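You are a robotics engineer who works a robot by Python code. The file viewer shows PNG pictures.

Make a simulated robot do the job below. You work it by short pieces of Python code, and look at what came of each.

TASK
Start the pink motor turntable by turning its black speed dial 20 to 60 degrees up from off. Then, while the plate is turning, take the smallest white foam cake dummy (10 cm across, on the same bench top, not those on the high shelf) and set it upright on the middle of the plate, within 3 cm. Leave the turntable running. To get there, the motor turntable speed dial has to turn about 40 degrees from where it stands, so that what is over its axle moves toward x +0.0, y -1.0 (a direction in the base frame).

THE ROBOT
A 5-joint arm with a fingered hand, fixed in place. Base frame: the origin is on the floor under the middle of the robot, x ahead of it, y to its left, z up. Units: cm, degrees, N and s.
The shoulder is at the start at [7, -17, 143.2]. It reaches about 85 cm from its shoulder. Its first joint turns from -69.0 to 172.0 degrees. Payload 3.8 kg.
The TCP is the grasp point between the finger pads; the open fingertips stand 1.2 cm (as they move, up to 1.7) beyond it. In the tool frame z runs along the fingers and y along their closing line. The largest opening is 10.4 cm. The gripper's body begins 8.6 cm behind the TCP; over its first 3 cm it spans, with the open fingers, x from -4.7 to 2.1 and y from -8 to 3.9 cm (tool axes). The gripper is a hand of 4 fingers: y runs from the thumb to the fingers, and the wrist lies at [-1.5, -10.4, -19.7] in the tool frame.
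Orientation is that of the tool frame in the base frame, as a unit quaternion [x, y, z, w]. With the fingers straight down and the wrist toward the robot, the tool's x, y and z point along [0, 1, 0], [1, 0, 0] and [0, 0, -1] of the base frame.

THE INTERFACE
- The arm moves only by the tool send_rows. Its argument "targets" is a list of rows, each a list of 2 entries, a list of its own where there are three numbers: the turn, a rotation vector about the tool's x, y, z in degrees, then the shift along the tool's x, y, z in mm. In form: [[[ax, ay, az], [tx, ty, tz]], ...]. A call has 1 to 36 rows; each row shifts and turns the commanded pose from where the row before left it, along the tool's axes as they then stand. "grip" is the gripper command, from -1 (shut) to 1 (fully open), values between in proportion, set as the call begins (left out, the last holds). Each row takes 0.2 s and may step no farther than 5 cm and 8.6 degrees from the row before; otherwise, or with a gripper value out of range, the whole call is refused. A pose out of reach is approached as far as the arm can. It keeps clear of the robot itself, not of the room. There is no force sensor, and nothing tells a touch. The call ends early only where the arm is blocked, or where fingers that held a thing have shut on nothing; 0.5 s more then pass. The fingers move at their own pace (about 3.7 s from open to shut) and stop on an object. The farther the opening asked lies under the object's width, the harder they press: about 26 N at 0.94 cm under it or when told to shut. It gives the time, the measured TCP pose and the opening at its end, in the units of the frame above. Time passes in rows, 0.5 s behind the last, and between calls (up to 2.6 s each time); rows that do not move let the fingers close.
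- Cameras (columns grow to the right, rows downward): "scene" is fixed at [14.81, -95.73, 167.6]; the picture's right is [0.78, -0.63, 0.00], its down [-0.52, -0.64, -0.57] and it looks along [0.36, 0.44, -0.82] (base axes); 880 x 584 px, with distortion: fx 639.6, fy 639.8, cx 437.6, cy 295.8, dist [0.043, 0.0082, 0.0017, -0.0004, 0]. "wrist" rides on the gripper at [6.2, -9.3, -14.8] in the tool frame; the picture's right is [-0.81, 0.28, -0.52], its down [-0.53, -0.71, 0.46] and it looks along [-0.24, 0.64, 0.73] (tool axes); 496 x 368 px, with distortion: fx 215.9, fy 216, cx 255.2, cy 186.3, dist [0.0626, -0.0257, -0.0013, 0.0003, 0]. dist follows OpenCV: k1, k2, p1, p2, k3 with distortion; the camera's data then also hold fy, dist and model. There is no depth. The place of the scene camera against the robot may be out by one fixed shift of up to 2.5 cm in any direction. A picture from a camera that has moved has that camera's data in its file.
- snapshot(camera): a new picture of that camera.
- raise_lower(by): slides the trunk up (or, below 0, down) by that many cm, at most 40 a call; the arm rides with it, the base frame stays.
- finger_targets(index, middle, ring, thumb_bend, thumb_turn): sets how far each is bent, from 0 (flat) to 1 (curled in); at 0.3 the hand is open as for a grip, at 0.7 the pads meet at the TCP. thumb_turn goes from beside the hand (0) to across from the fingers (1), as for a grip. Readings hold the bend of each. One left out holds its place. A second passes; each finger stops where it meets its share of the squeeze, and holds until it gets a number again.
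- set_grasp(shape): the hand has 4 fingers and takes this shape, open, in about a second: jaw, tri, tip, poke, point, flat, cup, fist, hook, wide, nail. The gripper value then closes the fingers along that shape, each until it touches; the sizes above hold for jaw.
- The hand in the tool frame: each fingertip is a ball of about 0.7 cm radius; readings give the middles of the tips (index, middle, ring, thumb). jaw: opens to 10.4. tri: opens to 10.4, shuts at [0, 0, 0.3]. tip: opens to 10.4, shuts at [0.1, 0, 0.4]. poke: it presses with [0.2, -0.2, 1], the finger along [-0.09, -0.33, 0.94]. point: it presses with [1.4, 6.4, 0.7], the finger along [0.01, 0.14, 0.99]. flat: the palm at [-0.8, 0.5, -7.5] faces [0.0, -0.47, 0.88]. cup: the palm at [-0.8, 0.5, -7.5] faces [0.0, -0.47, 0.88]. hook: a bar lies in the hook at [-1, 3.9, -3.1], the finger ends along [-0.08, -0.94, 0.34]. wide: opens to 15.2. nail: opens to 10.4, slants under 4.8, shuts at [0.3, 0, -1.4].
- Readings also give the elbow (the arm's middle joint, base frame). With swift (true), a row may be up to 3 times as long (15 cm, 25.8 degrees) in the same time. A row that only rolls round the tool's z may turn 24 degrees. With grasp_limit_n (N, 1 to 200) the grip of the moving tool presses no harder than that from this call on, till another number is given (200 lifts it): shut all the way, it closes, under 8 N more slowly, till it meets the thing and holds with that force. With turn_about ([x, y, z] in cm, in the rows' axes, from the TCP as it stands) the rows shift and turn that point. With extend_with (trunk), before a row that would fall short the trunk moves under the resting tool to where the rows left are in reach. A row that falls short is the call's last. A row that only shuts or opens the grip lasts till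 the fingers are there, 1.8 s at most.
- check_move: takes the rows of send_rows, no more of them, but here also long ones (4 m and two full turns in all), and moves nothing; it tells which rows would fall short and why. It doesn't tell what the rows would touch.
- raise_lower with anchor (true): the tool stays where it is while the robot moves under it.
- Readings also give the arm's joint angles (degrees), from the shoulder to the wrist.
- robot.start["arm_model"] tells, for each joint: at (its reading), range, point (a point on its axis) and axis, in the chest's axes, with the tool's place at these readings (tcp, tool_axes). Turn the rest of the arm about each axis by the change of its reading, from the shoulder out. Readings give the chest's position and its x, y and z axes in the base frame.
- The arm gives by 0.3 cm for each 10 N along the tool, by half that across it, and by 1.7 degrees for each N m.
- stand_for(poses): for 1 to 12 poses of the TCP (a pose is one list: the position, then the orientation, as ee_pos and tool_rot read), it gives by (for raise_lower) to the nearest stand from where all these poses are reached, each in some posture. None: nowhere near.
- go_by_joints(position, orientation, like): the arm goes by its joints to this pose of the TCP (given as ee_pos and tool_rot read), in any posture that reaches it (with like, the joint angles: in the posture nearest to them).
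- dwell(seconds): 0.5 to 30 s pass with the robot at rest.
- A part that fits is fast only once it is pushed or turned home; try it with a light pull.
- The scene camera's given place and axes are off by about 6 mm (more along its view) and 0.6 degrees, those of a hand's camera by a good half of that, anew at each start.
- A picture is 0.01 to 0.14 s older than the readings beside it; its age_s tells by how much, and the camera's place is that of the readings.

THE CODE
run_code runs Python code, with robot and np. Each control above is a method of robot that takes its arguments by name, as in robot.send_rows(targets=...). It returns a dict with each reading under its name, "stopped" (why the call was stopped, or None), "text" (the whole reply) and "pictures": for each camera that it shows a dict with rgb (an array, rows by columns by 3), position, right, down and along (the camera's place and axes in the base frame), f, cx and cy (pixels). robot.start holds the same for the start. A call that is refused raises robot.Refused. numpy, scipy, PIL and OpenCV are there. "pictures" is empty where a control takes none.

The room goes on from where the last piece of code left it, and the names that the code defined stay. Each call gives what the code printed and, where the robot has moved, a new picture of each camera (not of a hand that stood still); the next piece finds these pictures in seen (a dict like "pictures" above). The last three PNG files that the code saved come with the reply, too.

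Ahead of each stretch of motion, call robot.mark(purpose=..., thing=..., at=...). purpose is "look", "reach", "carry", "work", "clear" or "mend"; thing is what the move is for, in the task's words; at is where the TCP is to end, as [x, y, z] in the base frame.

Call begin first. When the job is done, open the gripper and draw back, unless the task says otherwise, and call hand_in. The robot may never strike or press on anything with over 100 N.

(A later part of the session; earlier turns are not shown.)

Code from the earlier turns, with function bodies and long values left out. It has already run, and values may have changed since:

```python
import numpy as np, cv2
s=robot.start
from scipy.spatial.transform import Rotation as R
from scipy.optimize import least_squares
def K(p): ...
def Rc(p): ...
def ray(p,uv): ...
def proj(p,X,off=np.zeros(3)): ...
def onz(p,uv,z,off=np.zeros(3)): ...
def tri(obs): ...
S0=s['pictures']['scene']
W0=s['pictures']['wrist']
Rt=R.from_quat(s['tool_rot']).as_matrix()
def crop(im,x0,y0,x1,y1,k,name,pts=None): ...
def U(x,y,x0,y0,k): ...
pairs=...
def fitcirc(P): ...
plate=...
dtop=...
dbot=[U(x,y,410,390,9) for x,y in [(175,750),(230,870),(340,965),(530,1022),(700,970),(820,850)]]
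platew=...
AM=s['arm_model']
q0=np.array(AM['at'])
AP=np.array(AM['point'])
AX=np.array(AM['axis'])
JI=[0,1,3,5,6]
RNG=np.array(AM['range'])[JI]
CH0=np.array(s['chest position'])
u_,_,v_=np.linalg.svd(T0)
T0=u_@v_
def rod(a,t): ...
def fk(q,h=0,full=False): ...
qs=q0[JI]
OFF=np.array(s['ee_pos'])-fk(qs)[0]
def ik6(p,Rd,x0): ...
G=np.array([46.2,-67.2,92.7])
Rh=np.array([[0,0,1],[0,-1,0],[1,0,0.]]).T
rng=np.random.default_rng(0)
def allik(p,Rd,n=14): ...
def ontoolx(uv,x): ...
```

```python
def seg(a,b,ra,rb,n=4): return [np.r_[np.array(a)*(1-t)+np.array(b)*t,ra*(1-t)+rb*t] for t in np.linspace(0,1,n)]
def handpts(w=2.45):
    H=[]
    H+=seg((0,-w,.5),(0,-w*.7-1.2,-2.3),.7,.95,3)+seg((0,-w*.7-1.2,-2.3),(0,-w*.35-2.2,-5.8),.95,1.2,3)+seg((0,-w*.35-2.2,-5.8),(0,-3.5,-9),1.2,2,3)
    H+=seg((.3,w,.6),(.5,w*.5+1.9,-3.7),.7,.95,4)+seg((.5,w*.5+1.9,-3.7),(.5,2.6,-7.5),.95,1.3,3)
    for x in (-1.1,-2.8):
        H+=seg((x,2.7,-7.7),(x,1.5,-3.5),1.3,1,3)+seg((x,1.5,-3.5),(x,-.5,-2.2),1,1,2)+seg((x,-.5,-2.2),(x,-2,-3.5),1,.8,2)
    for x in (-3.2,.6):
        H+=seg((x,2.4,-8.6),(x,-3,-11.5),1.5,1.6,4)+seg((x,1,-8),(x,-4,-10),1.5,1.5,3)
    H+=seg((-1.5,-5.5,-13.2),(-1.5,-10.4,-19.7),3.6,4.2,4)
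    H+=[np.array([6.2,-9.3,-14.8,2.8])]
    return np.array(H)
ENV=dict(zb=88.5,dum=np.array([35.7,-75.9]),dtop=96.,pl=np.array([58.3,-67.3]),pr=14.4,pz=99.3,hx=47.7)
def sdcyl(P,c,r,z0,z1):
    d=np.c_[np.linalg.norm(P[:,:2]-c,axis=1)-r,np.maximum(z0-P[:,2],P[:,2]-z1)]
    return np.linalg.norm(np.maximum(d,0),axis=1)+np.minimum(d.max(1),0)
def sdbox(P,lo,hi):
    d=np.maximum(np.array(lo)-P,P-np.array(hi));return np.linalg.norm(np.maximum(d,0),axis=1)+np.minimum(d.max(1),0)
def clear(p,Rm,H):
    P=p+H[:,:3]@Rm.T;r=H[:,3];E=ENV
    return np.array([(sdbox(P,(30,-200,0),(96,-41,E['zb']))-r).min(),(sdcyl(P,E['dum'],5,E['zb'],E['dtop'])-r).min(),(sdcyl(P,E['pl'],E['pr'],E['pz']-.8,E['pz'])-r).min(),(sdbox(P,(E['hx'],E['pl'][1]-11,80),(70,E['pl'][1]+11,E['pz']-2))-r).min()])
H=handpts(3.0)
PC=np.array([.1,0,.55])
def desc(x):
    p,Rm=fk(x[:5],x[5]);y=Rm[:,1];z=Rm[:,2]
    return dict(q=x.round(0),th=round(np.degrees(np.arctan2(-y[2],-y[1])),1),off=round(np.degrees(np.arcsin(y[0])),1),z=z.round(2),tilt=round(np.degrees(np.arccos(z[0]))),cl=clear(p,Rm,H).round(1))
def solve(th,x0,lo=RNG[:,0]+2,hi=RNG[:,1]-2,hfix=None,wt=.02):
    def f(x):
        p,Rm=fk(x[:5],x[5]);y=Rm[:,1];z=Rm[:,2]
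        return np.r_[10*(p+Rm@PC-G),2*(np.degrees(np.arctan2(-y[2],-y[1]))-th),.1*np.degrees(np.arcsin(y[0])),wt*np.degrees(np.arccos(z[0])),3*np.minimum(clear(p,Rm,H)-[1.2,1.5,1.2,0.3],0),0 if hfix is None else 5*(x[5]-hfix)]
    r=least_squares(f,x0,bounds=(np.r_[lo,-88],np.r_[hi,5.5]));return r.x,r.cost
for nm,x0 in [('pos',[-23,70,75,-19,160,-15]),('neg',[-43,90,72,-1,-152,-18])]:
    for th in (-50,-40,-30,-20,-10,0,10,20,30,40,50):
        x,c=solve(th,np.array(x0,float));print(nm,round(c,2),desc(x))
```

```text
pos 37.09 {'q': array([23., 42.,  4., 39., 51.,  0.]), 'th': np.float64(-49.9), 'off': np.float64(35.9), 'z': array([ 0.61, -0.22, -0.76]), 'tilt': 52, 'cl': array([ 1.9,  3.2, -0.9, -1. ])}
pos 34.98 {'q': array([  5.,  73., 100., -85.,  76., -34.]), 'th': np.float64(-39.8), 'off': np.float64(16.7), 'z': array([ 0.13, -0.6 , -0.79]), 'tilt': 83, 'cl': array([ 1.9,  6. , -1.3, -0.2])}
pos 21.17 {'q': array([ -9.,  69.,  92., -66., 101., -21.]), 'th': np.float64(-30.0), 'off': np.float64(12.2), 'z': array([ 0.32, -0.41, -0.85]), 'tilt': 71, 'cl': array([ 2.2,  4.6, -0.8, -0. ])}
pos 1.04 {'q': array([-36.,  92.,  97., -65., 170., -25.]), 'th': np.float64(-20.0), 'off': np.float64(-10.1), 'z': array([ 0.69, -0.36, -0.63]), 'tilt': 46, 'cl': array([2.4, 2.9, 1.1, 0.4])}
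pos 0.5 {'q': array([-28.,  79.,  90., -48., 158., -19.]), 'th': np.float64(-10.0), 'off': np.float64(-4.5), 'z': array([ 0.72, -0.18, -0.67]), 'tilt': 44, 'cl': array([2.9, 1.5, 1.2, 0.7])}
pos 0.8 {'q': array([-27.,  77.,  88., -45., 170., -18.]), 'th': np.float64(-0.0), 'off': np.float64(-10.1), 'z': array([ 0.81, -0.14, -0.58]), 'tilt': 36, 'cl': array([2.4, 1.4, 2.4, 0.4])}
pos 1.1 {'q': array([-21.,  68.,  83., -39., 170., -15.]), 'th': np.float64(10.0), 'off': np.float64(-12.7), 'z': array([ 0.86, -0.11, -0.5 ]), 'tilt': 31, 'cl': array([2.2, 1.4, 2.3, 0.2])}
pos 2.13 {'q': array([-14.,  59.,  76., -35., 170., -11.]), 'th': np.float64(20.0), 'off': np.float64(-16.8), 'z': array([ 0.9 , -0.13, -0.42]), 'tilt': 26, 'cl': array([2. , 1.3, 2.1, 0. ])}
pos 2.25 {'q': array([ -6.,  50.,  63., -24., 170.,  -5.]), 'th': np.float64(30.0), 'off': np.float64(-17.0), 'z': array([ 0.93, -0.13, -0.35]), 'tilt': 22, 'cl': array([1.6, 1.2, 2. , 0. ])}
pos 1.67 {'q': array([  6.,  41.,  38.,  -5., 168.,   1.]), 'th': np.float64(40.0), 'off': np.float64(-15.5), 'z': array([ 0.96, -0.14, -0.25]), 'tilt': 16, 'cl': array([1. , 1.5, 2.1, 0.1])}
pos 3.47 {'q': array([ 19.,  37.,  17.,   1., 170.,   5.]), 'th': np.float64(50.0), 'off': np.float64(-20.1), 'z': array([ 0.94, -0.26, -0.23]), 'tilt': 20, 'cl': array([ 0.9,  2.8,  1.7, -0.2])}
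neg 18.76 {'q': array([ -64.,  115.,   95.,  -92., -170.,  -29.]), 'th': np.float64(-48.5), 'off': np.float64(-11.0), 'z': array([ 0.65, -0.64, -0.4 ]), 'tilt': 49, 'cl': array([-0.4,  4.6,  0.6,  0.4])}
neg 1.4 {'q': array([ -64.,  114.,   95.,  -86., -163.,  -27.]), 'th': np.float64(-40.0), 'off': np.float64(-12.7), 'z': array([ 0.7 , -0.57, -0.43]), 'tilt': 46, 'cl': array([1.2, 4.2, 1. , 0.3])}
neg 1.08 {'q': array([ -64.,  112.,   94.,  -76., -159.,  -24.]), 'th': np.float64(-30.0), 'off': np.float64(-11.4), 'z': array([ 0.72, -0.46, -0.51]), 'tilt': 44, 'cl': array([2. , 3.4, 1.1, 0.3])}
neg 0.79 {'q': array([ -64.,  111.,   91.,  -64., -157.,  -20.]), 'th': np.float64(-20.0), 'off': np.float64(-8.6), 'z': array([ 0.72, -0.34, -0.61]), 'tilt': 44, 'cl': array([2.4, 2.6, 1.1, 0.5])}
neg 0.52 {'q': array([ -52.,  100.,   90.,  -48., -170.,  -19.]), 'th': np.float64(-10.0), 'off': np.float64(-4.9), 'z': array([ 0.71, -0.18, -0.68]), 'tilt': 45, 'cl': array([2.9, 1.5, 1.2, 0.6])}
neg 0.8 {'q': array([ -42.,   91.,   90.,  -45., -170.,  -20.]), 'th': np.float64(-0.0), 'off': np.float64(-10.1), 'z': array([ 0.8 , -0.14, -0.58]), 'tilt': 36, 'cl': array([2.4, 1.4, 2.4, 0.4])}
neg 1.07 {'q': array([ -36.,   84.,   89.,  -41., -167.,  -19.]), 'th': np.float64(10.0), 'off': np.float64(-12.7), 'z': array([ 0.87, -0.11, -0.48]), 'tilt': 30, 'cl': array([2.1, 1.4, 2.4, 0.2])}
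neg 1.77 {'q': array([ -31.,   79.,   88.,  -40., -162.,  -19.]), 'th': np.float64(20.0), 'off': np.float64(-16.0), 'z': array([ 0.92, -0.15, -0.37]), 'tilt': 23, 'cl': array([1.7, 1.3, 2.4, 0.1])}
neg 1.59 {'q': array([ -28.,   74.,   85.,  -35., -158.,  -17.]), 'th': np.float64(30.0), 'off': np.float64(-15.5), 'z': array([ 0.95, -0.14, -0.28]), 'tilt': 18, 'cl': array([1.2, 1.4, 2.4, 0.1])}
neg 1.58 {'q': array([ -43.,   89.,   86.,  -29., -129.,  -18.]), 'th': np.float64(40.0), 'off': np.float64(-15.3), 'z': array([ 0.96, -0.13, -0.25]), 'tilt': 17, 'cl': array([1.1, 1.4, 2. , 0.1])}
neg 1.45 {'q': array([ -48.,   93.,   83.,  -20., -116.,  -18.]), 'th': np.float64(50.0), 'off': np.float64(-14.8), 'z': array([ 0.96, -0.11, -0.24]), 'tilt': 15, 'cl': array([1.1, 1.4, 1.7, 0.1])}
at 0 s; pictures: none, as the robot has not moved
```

```python
def fmt(x):
    d=desc(x);return f"q{d['q']} th {d['th']:.0f} off {d['off']:.0f} z{d['z']} tilt {d['tilt']} cl{d['cl']}"
for h in (-10,-13,-16,-19,-22):
    x=np.array([-23,70,80,-40,160,h],float)
    for th in (20,10,0,-10,-20,-30):
        x,c=solve(th,x,hfix=h);print(h,round(c,2),fmt(x))
    print()
```

```text
-10 2.16 q[-13.  58.  75. -34. 168. -10.] th 20 off -17 z[ 0.89 -0.13 -0.43] tilt 27 cl[2.  1.3 2.1 0. ]
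-10 1.2 q[-12.  58.  75. -35. 156. -10.] th 10 off -13 z[ 0.84 -0.1  -0.54] tilt 33 cl[2.4 1.3 2.1 0.2]
-10 0.88 q[-10.  58.  76. -41. 142. -10.] th -0 off -10 z[ 0.74 -0.13 -0.66] tilt 43 cl[2.9 1.4 1.7 0.4]
-10 4.6 q[-11.  59.  75. -38. 126. -10.] th -10 off 2 z[ 0.63 -0.11 -0.77] tilt 51 cl[3.  1.5 0.3 0.6]
-10 28.96 q[-15.  63.  65.  -7. 111. -10.] th -20 off 26 z[ 0.61  0.04 -0.79] tilt 52 cl[ 2.6  1.1 -0.8 -0.5]
-10 34.93 q[-14.  63.  71. -18.  93. -10.] th -30 off 35 z[ 0.46 -0.13 -0.88] tilt 63 cl[ 2.4  3.6 -0.8 -1. ]

-13 7.59 q[ -9.  57.  82. -55. 170. -13.] th 20 off -28 z[ 0.83 -0.31 -0.46] tilt 34 cl[ 2.2  2.8  1.8 -0.5]
-13 1.14 q[-17.  64.  80. -37. 164. -13.] th 10 off -13 z[ 0.85 -0.11 -0.51] tilt 32 cl[2.3 1.4 2.2 0.2]
-13 0.85 q[-15.  63.  81. -42. 150. -13.] th -0 off -10 z[ 0.77 -0.13 -0.63] tilt 40 cl[2.7 1.4 2.  0.4]
-13 2.23 q[-13.  63.  81. -46. 133. -13.] th -10 off -3 z[ 0.65 -0.17 -0.74] tilt 50 cl[3.  1.8 0.6 0.8]
-13 24.64 q[-14.  65.  81. -43. 116. -13.] th -19 off 11 z[ 0.52 -0.19 -0.84] tilt 59 cl[ 2.6  2.7 -0.9  0.2]
-13 37.45 q[ -7.  61.  82. -49.  78. -13.] th -30 off 31 z[ 0.21 -0.37 -0.91] tilt 78 cl[ 2.5  5.  -1.  -0.8]

-16 12.54 q[ -5.  57.  86. -67. 170. -16.] th 20 off -36 z[ 0.78 -0.42 -0.46] tilt 39 cl[ 2.2  3.4  1.5 -0.8]
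-16 2.64 q[-18.  67.  86. -48. 170. -16.] th 10 off -18 z[ 0.85 -0.2  -0.49] tilt 32 cl[ 2.1  2.1  2.3 -0.1]
-16 0.82 q[-21.  70.  85. -44. 159. -16.] th -0 off -10 z[ 0.79 -0.14 -0.6 ] tilt 38 cl[2.5 1.4 2.2 0.4]
-16 0.87 q[-18.  69.  86. -48. 143. -16.] th -10 off -5 z[ 0.68 -0.18 -0.71] tilt 47 cl[2.9 1.7 1.  0.7]
-16 15.83 q[-15.  68.  87. -52. 124. -16.] th -19 off 4 z[ 0.54 -0.24 -0.81] tilt 58 cl[ 2.5  2.9 -0.5  0.6]
-16 28.55 q[-15.  69.  86. -49. 101. -16.] th -29 off 22 z[ 0.37 -0.31 -0.88] tilt 69 cl[ 2.3  4.1 -0.8 -0.4]

-19 16.04 q[ -2.  58.  89. -76. 170. -19.] th 20 off -40 z[ 0.74 -0.49 -0.46] tilt 42 cl[ 2.1  3.7  1.4 -1. ]
-19 7.4 q[-13.  65.  90. -64. 170. -19.] th 10 off -28 z[ 0.81 -0.36 -0.47] tilt 36 cl[ 2.   3.1  2.1 -0.5]
-19 1.19 q[-26.  76.  90. -49. 170. -19.] th -0 off -13 z[ 0.81 -0.19 -0.56] tilt 36 cl[2.3 1.9 2.4 0.2]
-19 0.5 q[-28.  79.  90. -48. 158. -19.] th -10 off -4 z[ 0.72 -0.18 -0.67] tilt 44 cl[2.9 1.5 1.2 0.7]
-19 8.29 q[-18.  72.  91. -58. 133. -19.] th -20 off -2 z[ 0.57 -0.29 -0.77] tilt 55 cl[2.5 3.  0.  0.8]
-19 22.48 q[-13.  71.  90. -58. 103. -19.] th -30 off 17 z[ 0.35 -0.37 -0.86] tilt 69 cl[ 2.3  4.4 -0.8 -0.2]

-22 18.6 q[  0.  59.  91. -82. 170. -22.] th 20 off -43 z[ 0.72 -0.54 -0.44] tilt 44 cl[ 2.   3.9  1.4 -1.1]
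-22 11.14 q[ -9.  65.  93. -73. 170. -22.] th 10 off -34 z[ 0.77 -0.45 -0.45] tilt 39 cl[ 1.9  3.4  2.  -0.7]
-22 4.36 q[-19.  74.  94. -63. 170. -22.] th -0 off -23 z[ 0.8  -0.34 -0.5 ] tilt 37 cl[ 2.1  3.   2.4 -0.3]
-22 1.02 q[-31.  84.  94. -57. 170. -22.] th -10 off -12 z[ 0.75 -0.26 -0.61] tilt 41 cl[2.5 2.2 1.8 0.3]
-22 2.45 q[-42.  94.  94. -57. 170. -22.] th -20 off -4 z[ 0.66 -0.29 -0.69] tilt 49 cl[2.5 2.5 0.6 0.8]
-22 11.51 q[-51. 103.  95. -63. 170. -22.] th -30 off 2 z[ 0.57 -0.39 -0.73] tilt 55 cl[ 2.   3.5 -0.2  0.6]
at 0 s; pictures: none, as the robot has not moved
```

```python
for h in (-6,-4,-2,0,2):
    x=np.array([-6,50,60,-24,150,h],float)
    for th in (-10,-5,0,10,20,30,35,40,45):
        x,c=solve(th,x,hfix=h);print(h,round(c,2),fmt(x))
    print()
for h in (-19,):
    x=np.array([-42,91,90,-45,-168,h],float)
    for th in (-10,0,10,20,30,40,50):
        x,c=solve(th,x,hfix=h);print(h,round(c,2),fmt(x))
# what can the scene camera see near the wall (shelf)?
for P in [(96,-67,110),(96,-67,120),(96,-67,130),(70,-67,130),(70,-67,140),(60,-67,140),(70,-80,140),(70,-90,145)]: print(P,proj(S0,P))
```

```text
-6 8.02 q[ -7.  54.  66. -26. 116.  -6.] th -10 off 7 z[ 0.62 -0.05 -0.78] tilt 51 cl[3.  1.3 0.  0.3]
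-6 1.93 q[ -5.  53.  68. -36. 124.  -6.] th -5 off -3 z[ 0.64 -0.1  -0.76] tilt 50 cl[3.2 1.4 0.7 0.8]
-6 0.89 q[ -4.  52.  68. -38. 132.  -6.] th -0 off -9 z[ 0.69 -0.11 -0.71] tilt 46 cl[3.1 1.4 1.3 0.4]
-6 1.29 q[ -7.  52.  67. -32. 147.  -6.] th 10 off -13 z[ 0.81 -0.09 -0.58] tilt 36 cl[2.6 1.3 1.8 0.2]
-6 2.32 q[ -7.  52.  66. -30. 160.  -6.] th 20 off -17 z[ 0.88 -0.12 -0.47] tilt 29 cl[2.2 1.3 1.9 0. ]
-6 4.41 q[ -7.  51.  64. -25. 170.  -6.] th 29 off -17 z[ 0.93 -0.13 -0.35] tilt 22 cl[ 1.5  1.2  2.  -0. ]
-6 34.45 q[ -4.  49.  48.   5. 170.  -5.] th 33 off -2 z[ 0.99  0.06 -0.15] tilt 9 cl[ 0.  -0.3  2.8  0.6]
-6 82.19 q[ 10.  44.  22.  32. 170.  -5.] th 38 off 7 z[0.99 0.07 0.1 ] tilt 7 cl[-2.1 -0.3  3.2  0.3]
-6 121.42 q[ 21.  41.   4.  41. 170.  -5.] th 41 off 6 z[ 0.98 -0.02  0.18] tilt 10 cl[-2.8  0.5  3.1  0.3]

-4 9.31 q[ -4.  52.  60. -21. 112.  -4.] th -10 off 9 z[ 0.62 -0.03 -0.78] tilt 51 cl[ 3.   1.2 -0.   0.2]
-4 2.94 q[ -3.  51.  63. -31. 119.  -4.] th -5 off -1 z[ 0.63 -0.08 -0.77] tilt 51 cl[3.2 1.3 0.5 0.7]
-4 0.86 q[ -2.  50.  63. -36. 127.  -4.] th -0 off -8 z[ 0.67 -0.1  -0.73] tilt 48 cl[3.3 1.4 1.2 0.5]
-4 1.32 q[ -4.  50.  62. -30. 143.  -4.] th 10 off -13 z[ 0.8  -0.09 -0.6 ] tilt 37 cl[2.7 1.3 1.7 0.2]
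-4 2.36 q[ -4.  49.  62. -28. 156.  -4.] th 20 off -17 z[ 0.87 -0.11 -0.48] tilt 30 cl[2.3 1.3 1.8 0. ]
-4 2.34 q[ -5.  49.  60. -22. 168.  -4.] th 30 off -17 z[ 0.93 -0.12 -0.36] tilt 22 cl[1.6 1.2 2.  0. ]
-4 9.97 q[ -4.  48.  53.  -9. 170.  -4.] th 34 off -11 z[ 0.97 -0.05 -0.25] tilt 15 cl[1.  0.6 2.4 0.2]
-4 48.08 q[  4.  44.  33.  17. 170.  -3.] th 38 off -0 z[ 1.    0.03 -0.04] tilt 3 cl[-1.  -0.   2.8  0.6]
-4 76.85 q[ 21.  40.   4.  37. 170.  -3.] th 43 off 3 z[ 0.99 -0.06  0.13] tilt 8 cl[-2.4  0.8  3.   0.5]

-2 10.23 q[ -1.  49.  53. -14. 108.  -2.] th -10 off 11 z[ 0.63 -0.01 -0.78] tilt 51 cl[ 3.   1.  -0.1  0.2]
-2 4.05 q[  0.  48.  57. -26. 115.  -2.] th -5 off 1 z[ 0.62 -0.05 -0.78] tilt 51 cl[3.2 1.2 0.4 0.6]
-2 0.93 q[  1.  47.  58. -32. 123.  -2.] th 0 off -7 z[ 0.65 -0.08 -0.75] tilt 49 cl[3.4 1.4 1.1 0.5]
-2 1.33 q[ -0.  47.  57. -27. 139.  -2.] th 10 off -13 z[ 0.78 -0.08 -0.62] tilt 38 cl[2.8 1.3 1.6 0.2]
-2 2.39 q[ -1.  47.  56. -25. 152.  -2.] th 20 off -17 z[ 0.86 -0.1  -0.5 ] tilt 31 cl[2.4 1.3 1.7 0. ]
-2 2.49 q[ -1.  46.  54. -19. 164.  -2.] th 30 off -18 z[ 0.92 -0.12 -0.37] tilt 23 cl[ 1.7  1.2  1.9 -0. ]
-2 1.93 q[ -1.  46.  52. -15. 169.  -2.] th 35 off -16 z[ 0.95 -0.12 -0.3 ] tilt 19 cl[1.3 1.2 2.  0.1]
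-2 18.76 q[  3.  44.  40.   3. 170.  -1.] th 38 off -8 z[ 0.99 -0.05 -0.16] tilt 10 cl[0.1 0.6 2.5 0.3]
-2 47.54 q[ 22.  39.   4.  33. 170.  -2.] th 45 off -1 z[ 0.99 -0.1   0.08] tilt 7 cl[-1.9  1.2  2.7  0.7]

0 10.73 q[  3.  46.  45.  -8. 104.  -0.] th -10 off 12 z[ 0.63  0.   -0.77] tilt 51 cl[ 3.   0.9 -0.1  0.1]
0 5.1 q[  3.  46.  50. -20. 111.  -0.] th -5 off 3 z[ 0.62 -0.03 -0.78] tilt 51 cl[3.2 1.1 0.3 0.5]
0 1.26 q[  4.  45.  52. -29. 118.  -0.] th 0 off -6 z[ 0.64 -0.07 -0.77] tilt 50 cl[3.5 1.3 0.9 0.6]
0 1.33 q[  3.  45.  51. -24. 135.   0.] th 10 off -13 z[ 0.77 -0.07 -0.64] tilt 40 cl[2.9 1.3 1.5 0.2]
0 2.4 q[  2.  44.  50. -22. 148.   0.] th 20 off -17 z[ 0.85 -0.1  -0.52] tilt 32 cl[2.5 1.3 1.6 0. ]
0 2.65 q[  2.  44.  47. -16. 160.  -0.] th 30 off -18 z[ 0.92 -0.12 -0.38] tilt 24 cl[ 1.7  1.2  1.8 -0. ]
0 2.03 q[  3.  43.  45. -11. 165.  -0.] th 35 off -16 z[ 0.95 -0.12 -0.3 ] tilt 19 cl[1.4 1.2 2.  0.1]
0 2.27 q[  3.  43.  42.  -6. 170.   0.] th 40 off -15 z[ 0.96 -0.13 -0.24] tilt 16 cl[0.9 1.4 2.1 0.1]
0 24.77 q[ 14.  40.  18.  18. 170.   0.] th 44 off -6 z[ 0.99 -0.1  -0.05] tilt 7 cl[-0.8  1.1  2.5  0.5]

2 10.72 q[ 8. 44. 35. -1. 99.  2.] th -10 off 12 z[ 0.64  0.01 -0.77] tilt 50 cl[ 3.   0.8 -0.   0.1]
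2 5.92 q[  7.  44.  41. -13. 106.   2.] th -5 off 4 z[ 0.62 -0.02 -0.78] tilt 51 cl[3.2 1.  0.3 0.4]
2 1.8 q[  8.  43.  44. -23. 114.   2.] th 0 off -5 z[ 0.63 -0.05 -0.78] tilt 51 cl[3.5 1.3 0.8 0.7]
2 1.3 q[  7.  43.  43. -21. 130.   2.] th 10 off -13 z[ 0.76 -0.06 -0.65] tilt 41 cl[2.9 1.4 1.3 0.2]
2 2.39 q[  7.  42.  42. -17. 144.   2.] th 20 off -17 z[ 0.84 -0.09 -0.53] tilt 32 cl[2.6 1.3 1.5 0. ]
2 2.78 q[  7.  42.  39. -11. 156.   2.] th 30 off -18 z[ 0.91 -0.11 -0.39] tilt 24 cl[ 1.8  1.2  1.8 -0. ]
2 2.08 q[  8.  41.  35.  -4. 161.   2.] th 35 off -16 z[ 0.95 -0.11 -0.3 ] tilt 19 cl[1.4 1.2 2.  0.1]
2 1.67 q[  8.  41.  33.  -2. 166.   2.] th 40 off -16 z[ 0.96 -0.14 -0.25] tilt 16 cl[1.  1.5 2.1 0.1]
2 5.9 q[ 11.  40.  28.   3. 170.   2.] th 44 off -14 z[ 0.97 -0.16 -0.18] tilt 14 cl[0.4 1.7 2.2 0.1]

-19 0.53 q[ -53.  101.   90.  -48. -169.  -19.] th -10 off -5 z[ 0.71 -0.18 -0.68] tilt 45 cl[2.9 1.5 1.2 0.7]
-19 0.82 q[ -51.   99.   89.  -45. -159.  -19.] th -0 off -10 z[ 0.79 -0.14 -0.6 ] tilt 38 cl[2.5 1.4 2.2 0.4]
-19 1.13 q[ -46.   94.   89.  -40. -154.  -19.] th 10 off -13 z[ 0.85 -0.11 -0.51] tilt 31 cl[2.2 1.4 2.2 0.2]
-19 2.06 q[ -50.   96.   89.  -40. -138.  -19.] th 20 off -17 z[ 0.9  -0.14 -0.41] tilt 26 cl[1.9 1.3 2.2 0. ]
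-19 1.67 q[ -35.   82.   88.  -37. -147.  -19.] th 30 off -16 z[ 0.95 -0.15 -0.28] tilt 19 cl[1.2 1.4 2.3 0.1]
-19 2.02 q[ -44.   90.   88.  -32. -127.  -19.] th 40 off -16 z[ 0.96 -0.16 -0.24] tilt 17 cl[1.  1.7 2.1 0. ]
-19 4.43 q[ -48.   94.   88.  -32. -110.  -19.] th 50 off -17 z[ 0.96 -0.23 -0.18] tilt 17 cl[ 0.5  2.5  1.9 -0. ]
(96, -67, 110) [[764.59  91.67]]
(96, -67, 120) [[800.09  23.9 ]]
(96, -67, 130) [[845.1  -61.11]]
(70, -67, 130) [[690.4   31.61]]
(70, -67, 140) [[731.07 -77.96]]
(60, -67, 140) [[651.22 -35.42]]
(70, -80, 140) [[876.8  -12.96]]
(70, -90, 145) [[1087.18  -27.85]]
at 0 s; pictures: none, as the robot has not moved
```

```python
for rows in ([[[0,0,8],[0,0,0]]],[[[0,0,8],[0,0,0]]]*4,[[[0,0,-8],[0,0,0]]]*4,[[[0,8,0],[0,0,0]]]*4,[[[0,-8,0],[0,0,0]]]*4,[[[8,0,0],[0,0,0]]]*4,[[[-8,0,0],[0,0,0]]]*4,[[[0,0,0],[0,0,40]]]*6):
    try:
        r=robot.check_move(targets=rows);print(rows[0],len(rows),r)
    except Exception as e: print('ERR',e)
for th,x0 in ((0,[4,45,52,-29,118,0]),(20,[2,44,50,-22,148,0])):
    x,c=solve(th,np.array(x0,float),hfix=0);p,Rm=fk(x[:5],x[5])
    print(robot.stand_for(poses=[list(p)+list(R.from_matrix(Rm).as_quat())]))
```

```text
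[[0, 0, 8], [0, 0, 0]] 1 {'stopped': None, 'text': "would fall short: row 1 (row 1: the arm can't take that pose from this posture; short by 0.1 cm and 7.0 degrees; no clear posture reaches the last pose from here; with extend_with the robot looks for a place from which the rows are in reach)\nfingertips at the last pose, as now bent (base frame): [[64.4, -40.3, 115.0], [64.2, -42.0, 114.9], [64.0, -43.7, 115.3], [52.7, -39.3, 115.1]]", 'would fall short': "row 1 (row 1: the arm can't take that pose from this posture; short by 0.1 cm and 7.0 degrees; no clear posture reaches the last pose from here; with extend_with the robot looks for a place from which the rows are in reach)", 'fingertips at the last pose, as now bent (base frame)': [[64.4, -40.3, 115.0], [64.2, -42.0, 114.9], [64.0, -43.7, 115.3], [52.7, -39.3, 115.1]], 'pictures': {}}
[[0, 0, 8], [0, 0, 0]] 4 {'stopped': None, 'text': "would fall short: row 1, 2, 3, 4 (row 1: the arm can't take that pose from this posture; short by 0.1 cm and 7.0 degrees; no clear posture reaches the last pose from here; with extend_with the robot looks for a place from which the rows are in reach)\nfingertips at the last pose, as now bent (base frame): [[63.8, -42.6, 115.0], [63.0, -44.1, 114.9], [62.1, -45.6, 115.3], [53.5, -37.0, 115.1]]", 'would fall short': "row 1, 2, 3, 4 (row 1: the arm can't take that pose from this posture; short by 0.1 cm and 7.0 degrees; no clear posture reaches the last pose from here; with extend_with the robot looks for a place from which the rows are in reach)", 'fingertips at the last pose, as now bent (base frame)': [[63.8, -42.6, 115.0], [63.0, -44.1, 114.9], [62.1, -45.6, 115.3], [53.5, -37.0, 115.1]], 'pictures': {}}
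[[0, 0, -8], [0, 0, 0]] 4 {'stopped': None, 'text': "would fall short: row 1, 2, 3, 4 (row 1: the arm can't take that pose from this posture; short by 0.1 cm and 7.0 degrees; the last pose is in reach with the trunk moved by -20.0 cm; with extend_with the robot looks for a place from which the rows are in reach)\nfingertips at the last pose, as now bent (base frame): [[63.1, -36.5, 115.0], [64.1, -37.9, 114.9], [65.0, -39.3, 115.3], [53.5, -43.2, 115.1]]", 'would fall short': "row 1, 2, 3, 4 (row 1: the arm can't take that pose from this posture; short by 0.1 cm and 7.0 degrees; the last pose is in reach with the trunk moved by -20.0 cm; with extend_with the robot looks for a place from which the rows are in reach)", 'fingertips at the last pose, as now bent (base frame)': [[63.1, -36.5, 115.0], [64.1, -37.9, 114.9], [65.0, -39.3, 115.3], [53.5, -43.2, 115.1]], 'pictures': {}}
[[0, 8, 0], [0, 0, 0]] 4 {'stopped': None, 'text': "would fall short: row 1, 2, 3, 4 (row 1: the arm can't take that pose from this posture; short by 0.1 cm and 8.0 degrees; no clear posture reaches the last pose from here; with extend_with the robot looks for a place from which the rows are in reach)\nfingertips at the last pose, as now bent (base frame): [[64.3, -39.4, 115.4], [64.4, -40.8, 114.4], [64.4, -42.4, 113.8], [52.6, -40.0, 115.1]]", 'would fall short': "row 1, 2, 3, 4 (row 1: the arm can't take that pose from this posture; short by 0.1 cm and 8.0 degrees; no clear posture reaches the last pose from here; with extend_with the robot looks for a place from which the rows are in reach)", 'fingertips at the last pose, as now bent (base frame)': [[64.3, -39.4, 115.4], [64.4, -40.8, 114.4], [64.4, -42.4, 113.8], [52.6, -40.0, 115.1]], 'pictures': {}}
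[[0, -8, 0], [0, 0, 0]] 4 {'stopped': None, 'text': "would fall short: row 1, 2, 3, 4 (row 1: the arm can't take that pose from this posture; short by 0.1 cm and 8.0 degrees; another posture of the arm reaches the last pose; with extend_with the robot looks for a place from which the rows are in reach)\nfingertips at the last pose, as now bent (base frame): [[64.3, -39.7, 114.8], [64.4, -41.2, 115.6], [64.4, -42.4, 116.8], [52.6, -40.2, 115.1]]", 'would fall short': "row 1, 2, 3, 4 (row 1: the arm can't take that pose from this posture; short by 0.1 cm and 8.0 degrees; another posture of the arm reaches the last pose; with extend_with the robot looks for a place from which the rows are in reach)", 'fingertips at the last pose, as now bent (base frame)': [[64.3, -39.7, 114.8], [64.4, -41.2, 115.6], [64.4, -42.4, 116.8], [52.6, -40.2, 115.1]], 'pictures': {}}
[[8, 0, 0], [0, 0, 0]] 4 {'stopped': None, 'text': "would fall short: row 1, 2, 3, 4 (row 1: the arm can't take that pose from this posture; short by 0.1 cm and 7.0 degrees; no clear posture reaches the last pose from here; with extend_with the robot looks for a place from which the rows are in reach)\nfingertips at the last pose, as now bent (base frame): [[63.3, -39.5, 112.0], [63.3, -41.2, 111.9], [63.5, -42.9, 112.2], [53.4, -40.1, 118.3]]", 'would fall short': "row 1, 2, 3, 4 (row 1: the arm can't take that pose from this posture; short by 0.1 cm and 7.0 degrees; no clear posture reaches the last pose from here; with extend_with the robot looks for a place from which the rows are in reach)", 'fingertips at the last pose, as now bent (base frame)': [[63.3, -39.5, 112.0], [63.3, -41.2, 111.9], [63.5, -42.9, 112.2], [53.4, -40.1, 118.3]], 'pictures': {}}
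[[-8, 0, 0], [0, 0, 0]] 4 {'stopped': None, 'text': "would fall short: row 1, 2, 3, 4 (row 1: the arm can't take that pose from this posture; short by 0.1 cm and 7.0 degrees; no clear posture reaches the last pose from here; with extend_with the robot looks for a place from which the rows are in reach)\nfingertips at the last pose, as now bent (base frame): [[63.6, -39.5, 118.1], [63.7, -41.2, 118.1], [63.5, -42.9, 118.5], [53.6, -40.1, 112.0]]", 'would fall short': "row 1, 2, 3, 4 (row 1: the arm can't take that pose from this posture; short by 0.1 cm and 7.0 degrees; no clear posture reaches the last pose from here; with extend_with the robot looks for a place from which the rows are in reach)", 'fingertips at the last pose, as now bent (base frame)': [[63.6, -39.5, 118.1], [63.7, -41.2, 118.1], [63.5, -42.9, 118.5], [53.6, -40.1, 112.0]], 'pictures': {}}
[[0, 0, 0], [0, 0, 40]] 6 {'stopped': None, 'text': "would fall short: row 1, 2, 3, 4, 5, 6 (row 1: the arm can't take that pose from this posture; short by 3.6 cm and 0.0 degrees; no clear posture reaches the last pose from here; it does with the tool turned by [-21.0, -21.0, 0.0] degrees about the base axes; with extend_with the robot looks for a place from which the rows are in reach)\nfingertips at the last pose, as now bent (base frame): [[64.4, -39.5, 91.0], [64.5, -41.2, 90.9], [64.5, -42.9, 91.3], [52.7, -40.1, 91.1]]", 'would fall short': "row 1, 2, 3, 4, 5, 6 (row 1: the arm can't take that pose from this posture; short by 3.6 cm and 0.0 degrees; no clear posture reaches the last pose from here; it does with the tool turned by [-21.0, -21.0, 0.0] degrees about the base axes; with extend_with the robot looks for a place from which the rows are in reach)", 'fingertips at the last pose, as now bent (base frame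)': [[64.4, -39.5, 91.0], [64.5, -41.2, 90.9], [64.5, -42.9, 91.3], [52.7, -40.1, 91.1]], 'pictures': {}}
{'stopped': None, 'text': 'by: 0.0', 'by': 0.0, 'pictures': {}}
{'stopped': None, 'text': 'by: 0.0', 'by': 0.0, 'pictures': {}}
at 0 s; pictures: scene, wrist
```

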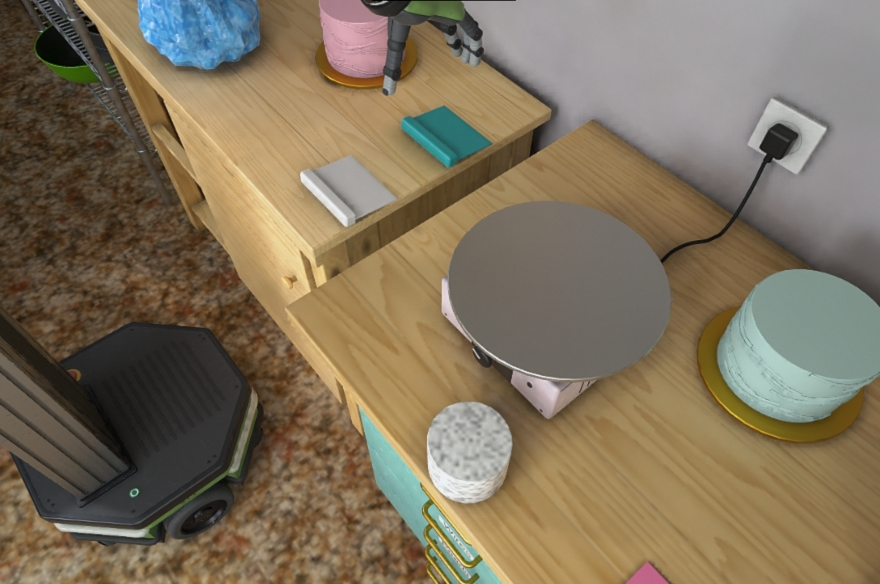

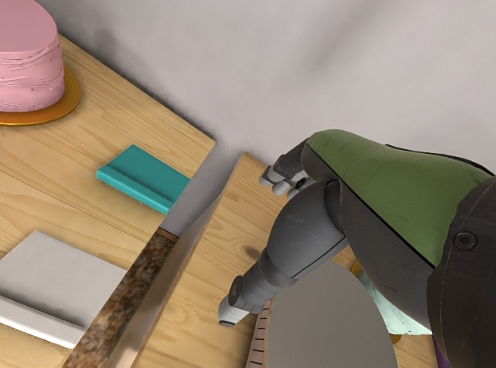

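```python
def ik_up(c,ct,ut,h,q_init):
    # point ct (tool) at c (base); tool vector ut points up
    def f(q):
        p,Rm=fk(q,h);return np.r_[p+Rm@ct-c,30*(Rm@ut-[0,0,1])]
    r=least_squares(f,np.clip(q_init,RNG[:,0]+1.1,RNG[:,1]-1.1),bounds=(RNG[:,0]+1,RNG[:,1]-1));return r.x,np.linalg.norm(r.fun)
def allup(c,ct,ut,h,n=12):
    S=[]
    for i in range(n):
        q,e=ik_up(c,ct,ut,h,rng.uniform([-60,30,10,-80,-170],[60,130,100,80,170]))
        if e<.03 and not any(np.abs(q-y).max()<1 for y in S): S.append(q)
    return S
ct=np.array([-.5,0,0])
for a in (0,20,35):
  ut=np.array([np.sin(np.radians(a)),0,-np.cos(np.radians(a))])
  for h in (0,-5,-10,-20):
    for nm,c in (('pick',[35.7,-75.9,92.5]),('place',[58.3,-67.3,103.5])):
        print(a,h,nm,[(q.round(0).tolist(),'yaw',round(np.degrees(np.arctan2(*fk(q,h)[1][1::-1,1])))) for q in allup(np.array(c),ct,ut,h)])
```

```text
0 0 pick []
0 0 place []
0 -5 pick [([45.0, 51.0, 5.0, -46.0, 65.0], 'yaw', -101)]
0 -5 place []
0 -10 pick [([42.0, 53.0, 20.0, -67.0, 77.0], 'yaw', -116)]
0 -10 place [([66.0, 42.0, 19.0, -57.0, 27.0], 'yaw', -62)]
0 -20 pick [([45.0, 57.0, 34.0, -88.0, 80.0], 'yaw', -126), ([-56.0, 99.0, 41.0, 37.0, 115.0], 'yaw', -19)]
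0 -20 place [([70.0, 44.0, 31.0, -72.0, 23.0], 'yaw', -61)]
20 0 pick [([32.0, 48.0, 12.0, -39.0, 102.0], 'yaw', -120)]
20 0 place []
20 -5 pick [([30.0, 49.0, 27.0, -63.0, 115.0], 'yaw', -137)]
20 -5 place [([50.0, 42.0, 33.0, -57.0, 72.0], 'yaw', -92)]
20 -10 pick [([33.0, 52.0, 33.0, -77.0, 119.0], 'yaw', -146)]
20 -10 place [([50.0, 43.0, 41.0, -67.0, 73.0], 'yaw', -94)]
20 -20 pick [([38.0, 57.0, 43.0, -96.0, 119.0], 'yaw', -155), ([-52.0, 95.0, 42.0, 34.0, 142.0], 'yaw', -45)]
20 -20 place [([58.0, 46.0, 48.0, -79.0, 66.0], 'yaw', -93)]
35 0 pick [([9.0, 49.0, 38.0, -39.0, 129.0], 'yaw', -121)]
35 0 place [([37.0, 41.0, 38.0, -43.0, 94.0], 'yaw', -98)]
35 -5 pick [([12.0, 51.0, 47.0, -63.0, 137.0], 'yaw', -138)]
35 -5 place [([36.0, 43.0, 49.0, -56.0, 97.0], 'yaw', -102)]
35 -10 pick [([17.0, 52.0, 50.0, -78.0, 140.0], 'yaw', -149)]
35 -10 place [([38.0, 45.0, 55.0, -65.0, 97.0], 'yaw', -105)]
35 -20 pick [([-42.0, 87.0, 42.0, 34.0, 149.0], 'yaw', -56)]
35 -20 place [([-56.0, 121.0, 52.0, 15.0, -170.0], 'yaw', -64), ([46.0, 48.0, 62.0, -79.0, 92.0], 'yaw', -107)]
at 0 s; pictures: none, as the robot has not moved
```

```python
from scipy.interpolate import CubicSpline
def ik_dial(c,th,off,q_init,h=0,pc=None,d=np.array([0,1.,0])):
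    pc=PC if pc is None else pc
    def f(q):
        p,Rm=fk(q,h);y=Rm@d
        return np.r_[p+Rm@pc-c,.3*(np.degrees(np.arctan2(-y[2],-y[1]))-th),.3*(np.degrees(np.arcsin(y[0]))-off)]
    r=least_squares(f,q_init);return r.x,np.linalg.norm(r.fun)
for off in (-8,-12,-15):
    q=np.array([4,45,52,-29,118.])
    for th in (0,5,10,20,30,35,40):
        q,e=ik_dial(G,th,off,q);print(round(e,3),fmt(np.r_[q,0]))
qpre,e=ik_dial(G+[-5,2,2.5],5,-12,[4,45,52,-29,118.]);print('pre',fmt(np.r_[qpre,0]))
CAM=np.array([6.2,-9.3,-14.8]);Rw=Rt.T@Rc(W0)
def wcam(p,Rm):
    M=Rm@Rw;d=dict(W0);d.update(position=p+Rm@CAM,right=M[:,0],down=M[:,1],along=M[:,2]);return d
for t in np.linspace(0,1,11):
    q=qs+(qpre-qs)*t;p,Rm,P=fk(q,0,True);w=wcam(p,Rm)
    print(round(t,1),p.round(1),'elbow',P[2].round(0),'z',Rm[:,2].round(2),clear(p,Rm,H).round(1),'cam',w['position'].round(0),proj(w,G).round(0))
```

```text
0.0 q[  5.  45.  52. -32. 117.   0.] th 0 off -8 z[ 0.61 -0.09 -0.79] tilt 52 cl[3.5 1.7 0.7 0.5]
0.0 q[  3.  45.  50. -22. 127.   0.] th 5 off -8 z[ 0.73 -0.04 -0.68] tilt 43 cl[3.  0.9 1.5 0.5]
0.0 q[  3.  45.  47. -14. 134.   0.] th 10 off -8 z[ 0.81 -0.01 -0.58] tilt 36 cl[2.6 0.7 1.9 0.5]
0.0 q[  4.  44.  40.  -2. 146.   0.] th 20 off -8 z[ 0.91  0.01 -0.4 ] tilt 24 cl[ 1.9 -0.   2.3  0.5]
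0.0 q[  6.  43.  33.   6. 157.   0.] th 30 off -8 z[ 0.97 -0.01 -0.25] tilt 15 cl[1.1 0.1 2.6 0.5]
0.0 q[  7.  42.  32.   8. 163.   0.] th 35 off -8 z[ 0.98 -0.04 -0.19] tilt 11 cl[0.4 0.4 2.5 0.4]
0.0 q[  7.  42.  31.   9. 169.   0.] th 40 off -8 z[ 0.99 -0.07 -0.13] tilt 9 cl[-0.1  0.8  2.5  0.4]
0.0 q[  9.  44.  52. -40. 115.   0.] th 0 off -12 z[ 0.55 -0.12 -0.83] tilt 57 cl[3.5 2.4 0.  0.3]
0.0 q[  4.  45.  52. -30. 127.   0.] th 5 off -12 z[ 0.69 -0.08 -0.72] tilt 46 cl[3.2 1.4 1.  0.3]
0.0 q[  3.  45.  50. -22. 135.   0.] th 10 off -12 z[ 0.78 -0.06 -0.62] tilt 39 cl[2.8 1.2 1.6 0.3]
0.0 q[  3.  44.  45. -11. 148.   0.] th 20 off -12 z[ 0.89 -0.03 -0.46] tilt 27 cl[2.2 0.5 2.  0.3]
0.0 q[  4.  43.  41.  -4. 159.   0.] th 30 off -12 z[ 0.95 -0.05 -0.31] tilt 18 cl[1.4 0.5 2.2 0.2]
0.0 q[  4.  43.  40.  -2. 164.   0.] th 35 off -12 z[ 0.97 -0.07 -0.25] tilt 15 cl[1.  0.8 2.3 0.2]
0.0 q[  4.  43.  39.  -1. 170.   0.] th 40 off -12 z[ 0.97 -0.11 -0.2 ] tilt 13 cl[0.5 1.1 2.3 0.2]
0.0 q[ 12.  43.  51. -47. 112.   0.] th 0 off -15 z[ 0.48 -0.13 -0.87] tilt 61 cl[ 3.5  3.  -0.6  0.1]
0.0 q[  6.  44.  53. -35. 126.   0.] th 5 off -15 z[ 0.66 -0.11 -0.75] tilt 49 cl[3.3 1.9 0.6 0.1]
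0.0 q[  4.  45.  52. -28. 135.   0.] th 10 off -15 z[ 0.75 -0.09 -0.65] tilt 41 cl[2.9 1.6 1.2 0.1]
0.0 q[  2.  44.  48. -17. 148.   0.] th 20 off -15 z[ 0.87 -0.07 -0.49] tilt 30 cl[2.4 0.9 1.8 0.1]
0.0 q[  3.  44.  45. -10. 160.   0.] th 30 off -15 z[ 0.93 -0.09 -0.35] tilt 21 cl[1.6 0.9 2.  0.1]
0.0 q[  3.  43.  44.  -9. 165.   0.] th 35 off -15 z[ 0.95 -0.11 -0.29] tilt 18 cl[1.3 1.1 2.1 0.1]
0.0 q[  3.  43.  43.  -7. 171.   0.] th 40 off -15 z[ 0.96 -0.14 -0.24] tilt 16 cl[0.9 1.4 2.1 0.1]
pre q[-15.  53.  73. -38. 143.   0.] th 5 off -12 z[ 0.69 -0.09 -0.72] tilt 46 cl[5.7 2.6 3.6 5.3]
0.0 [ 58.5 -40.1 115.3] elbow [ 29. -40. 156.] z [ 0. -0. -1.] [25.6 39.8 19.5 23.1] cam [ 49. -34. 130.] [[300. 434.]]
0.1 [ 59.  -45.7 117.5] elbow [ 25. -43. 155.] z [ 0.14  0.03 -0.99] [27.4 37.2 18.3 21.6] cam [ 49. -39. 131.] [[290. 429.]]
0.2 [ 58.4 -51.2 119. ] elbow [ 22. -46. 154.] z [ 0.26  0.05 -0.96] [28.6 34.3 18.  20.7] cam [ 48. -43. 132.] [[281. 424.]]
0.3 [ 56.9 -56.4 119.5] elbow [ 18. -48. 151.] z [ 0.38  0.05 -0.92] [29.  31.1 18.2 20.2] cam [ 47. -47. 132.] [[274. 419.]]
0.4 [ 54.7 -61.1 119. ] elbow [ 14. -50. 148.] z [ 0.48  0.03 -0.88] [28.4 27.5 17.6 19.6] cam [ 45. -51. 131.] [[268. 410.]]
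0.5 [ 52.  -64.9 117.4] elbow [ 11. -51. 144.] z [ 0.55  0.01 -0.83] [26.8 23.6 16.  18. ] cam [ 43. -54. 129.] [[263. 397.]]
0.6 [ 49.2 -67.7 114.7] elbow [  9. -51. 140.] z [ 0.61 -0.02 -0.79] [24.1 19.2 13.3 15.3] cam [ 41. -56. 127.] [[258. 378.]]
0.7 [ 46.4 -69.3 110.9] elbow [  7. -50. 136.] z [ 0.65 -0.05 -0.76] [20.6 14.4  9.8 11.9] cam [ 39. -58. 124.] [[251. 351.]]
0.8 [ 43.9 -69.4 106.2] elbow [  5. -49. 131.] z [ 0.68 -0.07 -0.73] [16.2  9.4  5.4  8.2] cam [ 38. -58. 120.] [[242. 317.]]
0.9 [ 42.  -68.1 101. ] elbow [  5. -47. 127.] z [ 0.69 -0.09 -0.72] [11.1  5.   1.2  5.4] cam [ 37. -58. 116.] [[229. 276.]]
1.0 [ 40.8 -65.1  95.5] elbow [  5. -44. 123.] z [ 0.69 -0.09 -0.72] [5.7 2.6 3.6 5.3] cam [ 37. -56. 111.] [[210. 226.]]
at 0 s; pictures: none, as the robot has not moved
```

```python
def ik_soft(p_des,Rd,q_init,h=0,qref=None,wq=0.02,wr=1.):
    def f(q):
        p,Rm=fk(q,h)
        return np.r_[10*(p-p_des),wr*.1*np.degrees(R.from_matrix(Rd.T@Rm).as_rotvec()),wq*(q-(q_init if qref is None else qref))]
    return least_squares(f,q_init,bounds=(RNG[:,0]+2,RNG[:,1]-2)).x
qg,_=ik_dial(G,4,-12,[4,45,52,-29,118.]);Rg=fk(qg)[1]
qA=ik_soft(np.array([39.5,-62,98.]),Rg,qpre,wq=.04);print(fmt(np.r_[qA,0]))
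def showpath(Q,HH,h=0):
    for q in Q:
        p,Rm,P=fk(q,h,True);w=wcam(p,Rm)
        print(q.round(0),p.round(1),'z',Rm[:,2].round(2),clear(p,Rm,HH).round(1),proj(w,G).round(0))
def ease(n): 
    t=np.arange(1,n+1)/n;return .5-.5*np.cos(np.pi*t)
def softline(qa,qb,n,h=0,bulge=np.zeros(3),w=1.):
    pa,pb=fk(qa,h)[0],fk(qb,h)[0];Q=[]
    for t in ease(n):
        ql=qa+(qb-qa)*t;pd=pa+(pb-pa)*t+4*t*(1-t)*np.array(bulge)
        Q.append(least_squares(lambda q:np.r_[w*(fk(q,h)[0]-pd),.1*(q-ql)],ql,bounds=(RNG[:,0],RNG[:,1])).x)
    return Q
Q=softline(qs,qA,16,bulge=[-1,-2,3]);showpath(Q,handpts(4))
CMD=[np.array(s['ee_pos']),Rt.copy()]
def mkrows(poses,cmd=None):
    p,Rm=CMD if cmd is None else cmd;rows=[]
    for pn,Rn in poses:
        rows.append([np.degrees(R.from_matrix(Rm.T@Rn).as_rotvec()).round(3).tolist(),(10*Rm.T@(pn-p)).round(2).tolist()]);p,Rm=pn,Rn
    return rows
rows=mkrows([fk(q) for q in Q]);print(max(np.linalg.norm(r[0]) for r in rows),max(np.linalg.norm(r[1]) for r in rows))
print(robot.check_move(targets=rows)['text'])
p,Rm=fk(qA);print(p+np.array(s['fingertips'])@Rm.T)
```

```text
q[-24.  59.  87. -47. 150.   0.] th 4 off -11 z[ 0.67 -0.08 -0.74] tilt 48 cl[8.3 6.  3.9 6.6]
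[-53. 138.  90.   0. 139.] [ 58.3 -40.4 115.3] z [ 0.01  0.01 -1.  ] [25.5 39.1 19.4 22.9] [[303. 430.]]
[-52. 135.  90.  -1. 139.] [ 57.6 -41.3 115.1] z [ 0.02  0.04 -1.  ] [25.3 38.2 18.7 22.3] [[310. 420.]]
[-51. 131.  92.  -2. 139.] [ 56.6 -42.6 114.8] z [ 0.05  0.08 -1.  ] [24.9 36.6 17.5 21.1] [[321. 403.]]
[-49. 125.  93.  -4. 140.] [ 55.3 -44.4 114.2] z [ 0.1   0.14 -0.99] [24.3 34.2 16.  19.5] [[332. 380.]]
[-47. 118.  94.  -7. 141.] [ 53.8 -46.4 113.4] z [ 0.17  0.2  -0.97] [23.4 31.3 14.4 17.6] [[341. 353.]]
[-45. 110.  95. -11. 142.] [ 52.1 -48.6 112.3] z [ 0.26  0.24 -0.94] [22.2 28.2 12.6 15.5] [[344. 323.]]
[-43. 102.  95. -16. 143.] [ 50.4 -50.9 110.9] z [ 0.35  0.25 -0.9 ] [20.7 24.9 11.  13.4] [[339. 294.]]
[-42.  95.  96. -22. 144.] [ 48.6 -53.2 109.2] z [ 0.42  0.22 -0.88] [19.  21.7  9.4 11.4] [[324. 269.]]
[-40.  88.  96. -27. 145.] [ 46.7 -55.3 107.5] z [ 0.49  0.18 -0.85] [17.4 18.3  7.6  9.6] [[306. 249.]]
[-38.  82.  95. -32. 146.] [ 44.8 -57.1 105.7] z [ 0.55  0.14 -0.82] [15.7 15.3  5.7  7.8] [[288. 233.]]
[-34.  75.  94. -36. 147.] [ 43.2 -58.6 103.8] z [ 0.61  0.1  -0.79] [13.9 12.6  3.7  6.4] [[270. 222.]]
[-31.  69.  92. -40. 148.] [ 41.9 -59.9 101.9] z [ 0.64  0.04 -0.77] [12.3 10.   2.1  5.9] [[253. 216.]]
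[-28.  64.  90. -43. 149.] [ 40.9 -60.8 100.3] z [ 0.66 -0.01 -0.75] [10.6  7.7  2.1  6.2] [[236. 213.]]
[-26.  61.  88. -45. 150.] [ 40.1 -61.5  99.1] z [ 0.67 -0.05 -0.74] [9.4 6.2 3.  6.3] [[223. 212.]]
[-24.  59.  87. -47. 150.] [ 39.7 -61.9  98.3] z [ 0.67 -0.08 -0.74] [8.6 5.3 3.7 6.4] [[215. 213.]]
[-24.  59.  87. -47. 150.] [ 39.5 -62.   98. ] z [ 0.67 -0.08 -0.74] [8.3 5.  4.  6.4] [[212. 213.]]
10.198657411640024 33.356333731392006
every row is in reach
fingertips at the last pose, as now bent (base frame): [[39.0, -67.7, 97.8], [37.9, -67.5, 96.6], [36.4, -67.2, 95.8], [40.8, -56.1, 98.2]]
[[ 38.98 -67.92  97.86]
 [ 37.84 -67.7   96.59]
 [ 36.39 -67.34  95.81]
 [ 40.8  -56.18  98.22]]
at 0 s; pictures: scene, wrist
```

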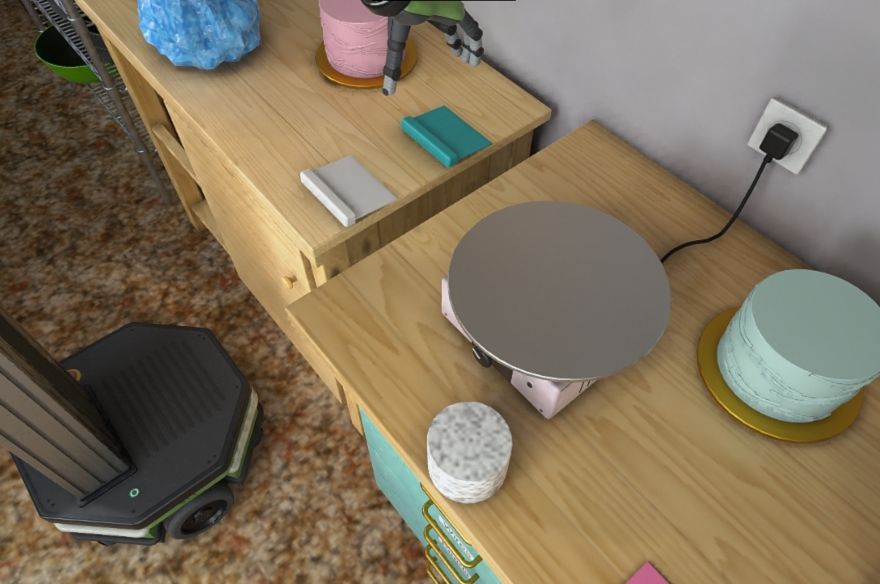

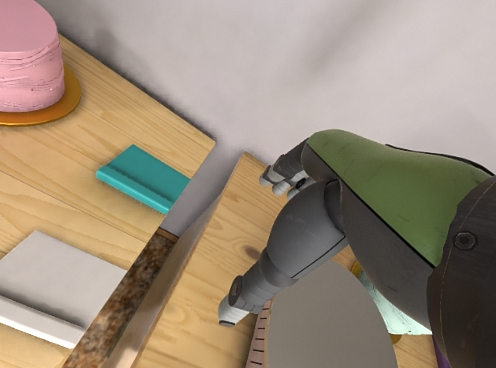

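```python
def getq(r): return np.array(r['joint angles'])[JI]
def brief(r):
    print({k:r.get(k) for k in ('stopped','time_s','ee_pos','tool_rot','finger_gap','bend','fingertips','joint angles','chest position')})
    Rm=R.from_quat(r['tool_rot']).as_matrix()
    print(' err pos',np.array(r['ee_pos'])-CMD[0],'rot',np.degrees(R.from_matrix(Rm@CMD[1].T).as_rotvec()))
def go(poses,**kw):
    rows=mkrows(poses)
    assert max(np.linalg.norm(r[0]) for r in rows)<8.5 and max(np.linalg.norm(r[1]) for r in rows)<49
    r=robot.send_rows(targets=rows,**kw);CMD[:]=[poses[-1][0].copy(),poses[-1][1].copy()];brief(r);return r
qA=ik_soft(np.array([39.,-62,98.3]),Rg,qpre,wq=.04)
Q=softline(qs,qA,20,bulge=[-2,-4,4.5])
print(np.min([clear(*fk(q),handpts(5)) for q in Q],0))
robot.mark(purpose='reach',thing='black speed dial',at=[45.9,-67.2,93.0])
r=robot.set_grasp(shape='tip');brief(r)
r=go([fk(q) for q in Q],grip=0.3);rA=r;print(r['text'])
```

```text
[8.58 4.02 2.89 6.76]
{'stopped': None, 'time_s': 0.9, 'ee_pos': [58.48, -40.14, 115.33], 'tool_rot': [0.706, 0.708, 0.001, 0.0], 'finger_gap': 10.33, 'bend': [0.31, 0.9, 0.92, 0.3, 0.97], 'fingertips': [[0.08, 5.75, 0.26], [-0.84, -0.35, -4.34], [-2.59, -0.82, -4.96], [0.03, -5.96, 0.21]], 'joint angles': [-52.9, 138.5, 0.0, 89.5, 0.0, 0.6, 138.4], 'chest position': [-0.18, -0.04, 143.03]}
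 err pos [-0.01  0.    0.  ] rot [0. 0. 0.]
Traceback (most recent call last):
  File "code13", line 15, in <module>
    r=go([fk(q) for q in Q],grip=0.3);rA=r;print(r['text'])
  File "code13", line 8, in go
    assert max(np.linalg.norm(r[0]) for r in rows)<8.5 and max(np.linalg.norm(r[1]) for r in rows)<49
           ^^^^^^^^^^^^^^^^^^^^^^^^^^^^^^^^^^^^^^^^^^^^^^^^^^^^^^^^^^^^^^^^^^^^^^^^^^^^^^^^^^^^^^^^^^
AssertionError
at 1 s; pictures: scene, wrist
```

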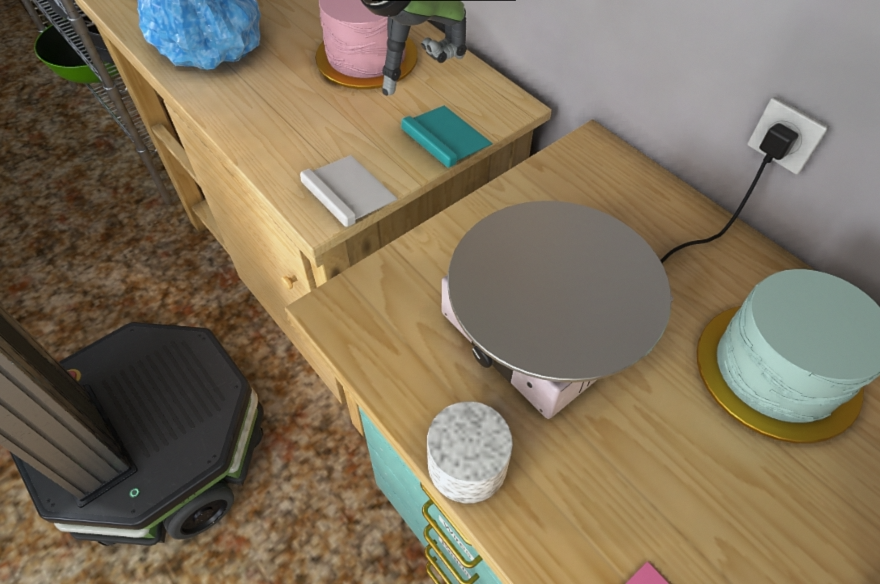

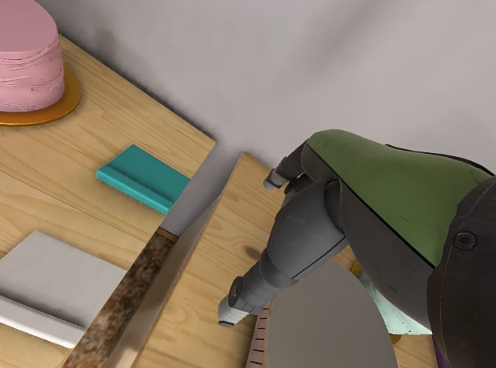

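```python
def ease(n,a=.25):
    t=(np.arange(n)+.5)/n;v=np.minimum(1,np.minimum(t,1-t)/a);v=.5-.5*np.cos(np.pi*v)+.05;c=np.cumsum(v);return c/c[-1]
Q=softline(qs,qA,21,bulge=[-2,-4,4.5])
print(np.min([clear(*fk(q),handpts(5)) for q in Q],0),np.abs(np.diff(Q,axis=0)).max(0))
r=go([fk(q) for q in Q],grip=0.3);rA=r
```

```text
[8.58 4.02 2.89 6.76] [3.12 7.17 2.66 9.94 1.18]
{'stopped': None, 'time_s': 5.6, 'ee_pos': [39.09, -62.03, 98.32], 'tool_rot': [0.928, -0.102, 0.359, 0.01], 'finger_gap': 6.84, 'bend': [0.44, 0.93, 0.95, 0.44, 1.0], 'fingertips': [[0.06, 3.99, 0.4], [-0.84, -0.42, -4.72], [-2.47, -0.68, -5.5], [0.0, -4.18, 0.25]], 'joint angles': [-25.5, 59.7, 0.0, 88.2, 0.0, -48.3, 151.6], 'chest position': [-0.17, -0.04, 143.06]}
 err pos [ 0.09 -0.03  0.02] rot [ 0.04 -0.07 -0.19]
at 6 s; pictures: scene, wrist
```

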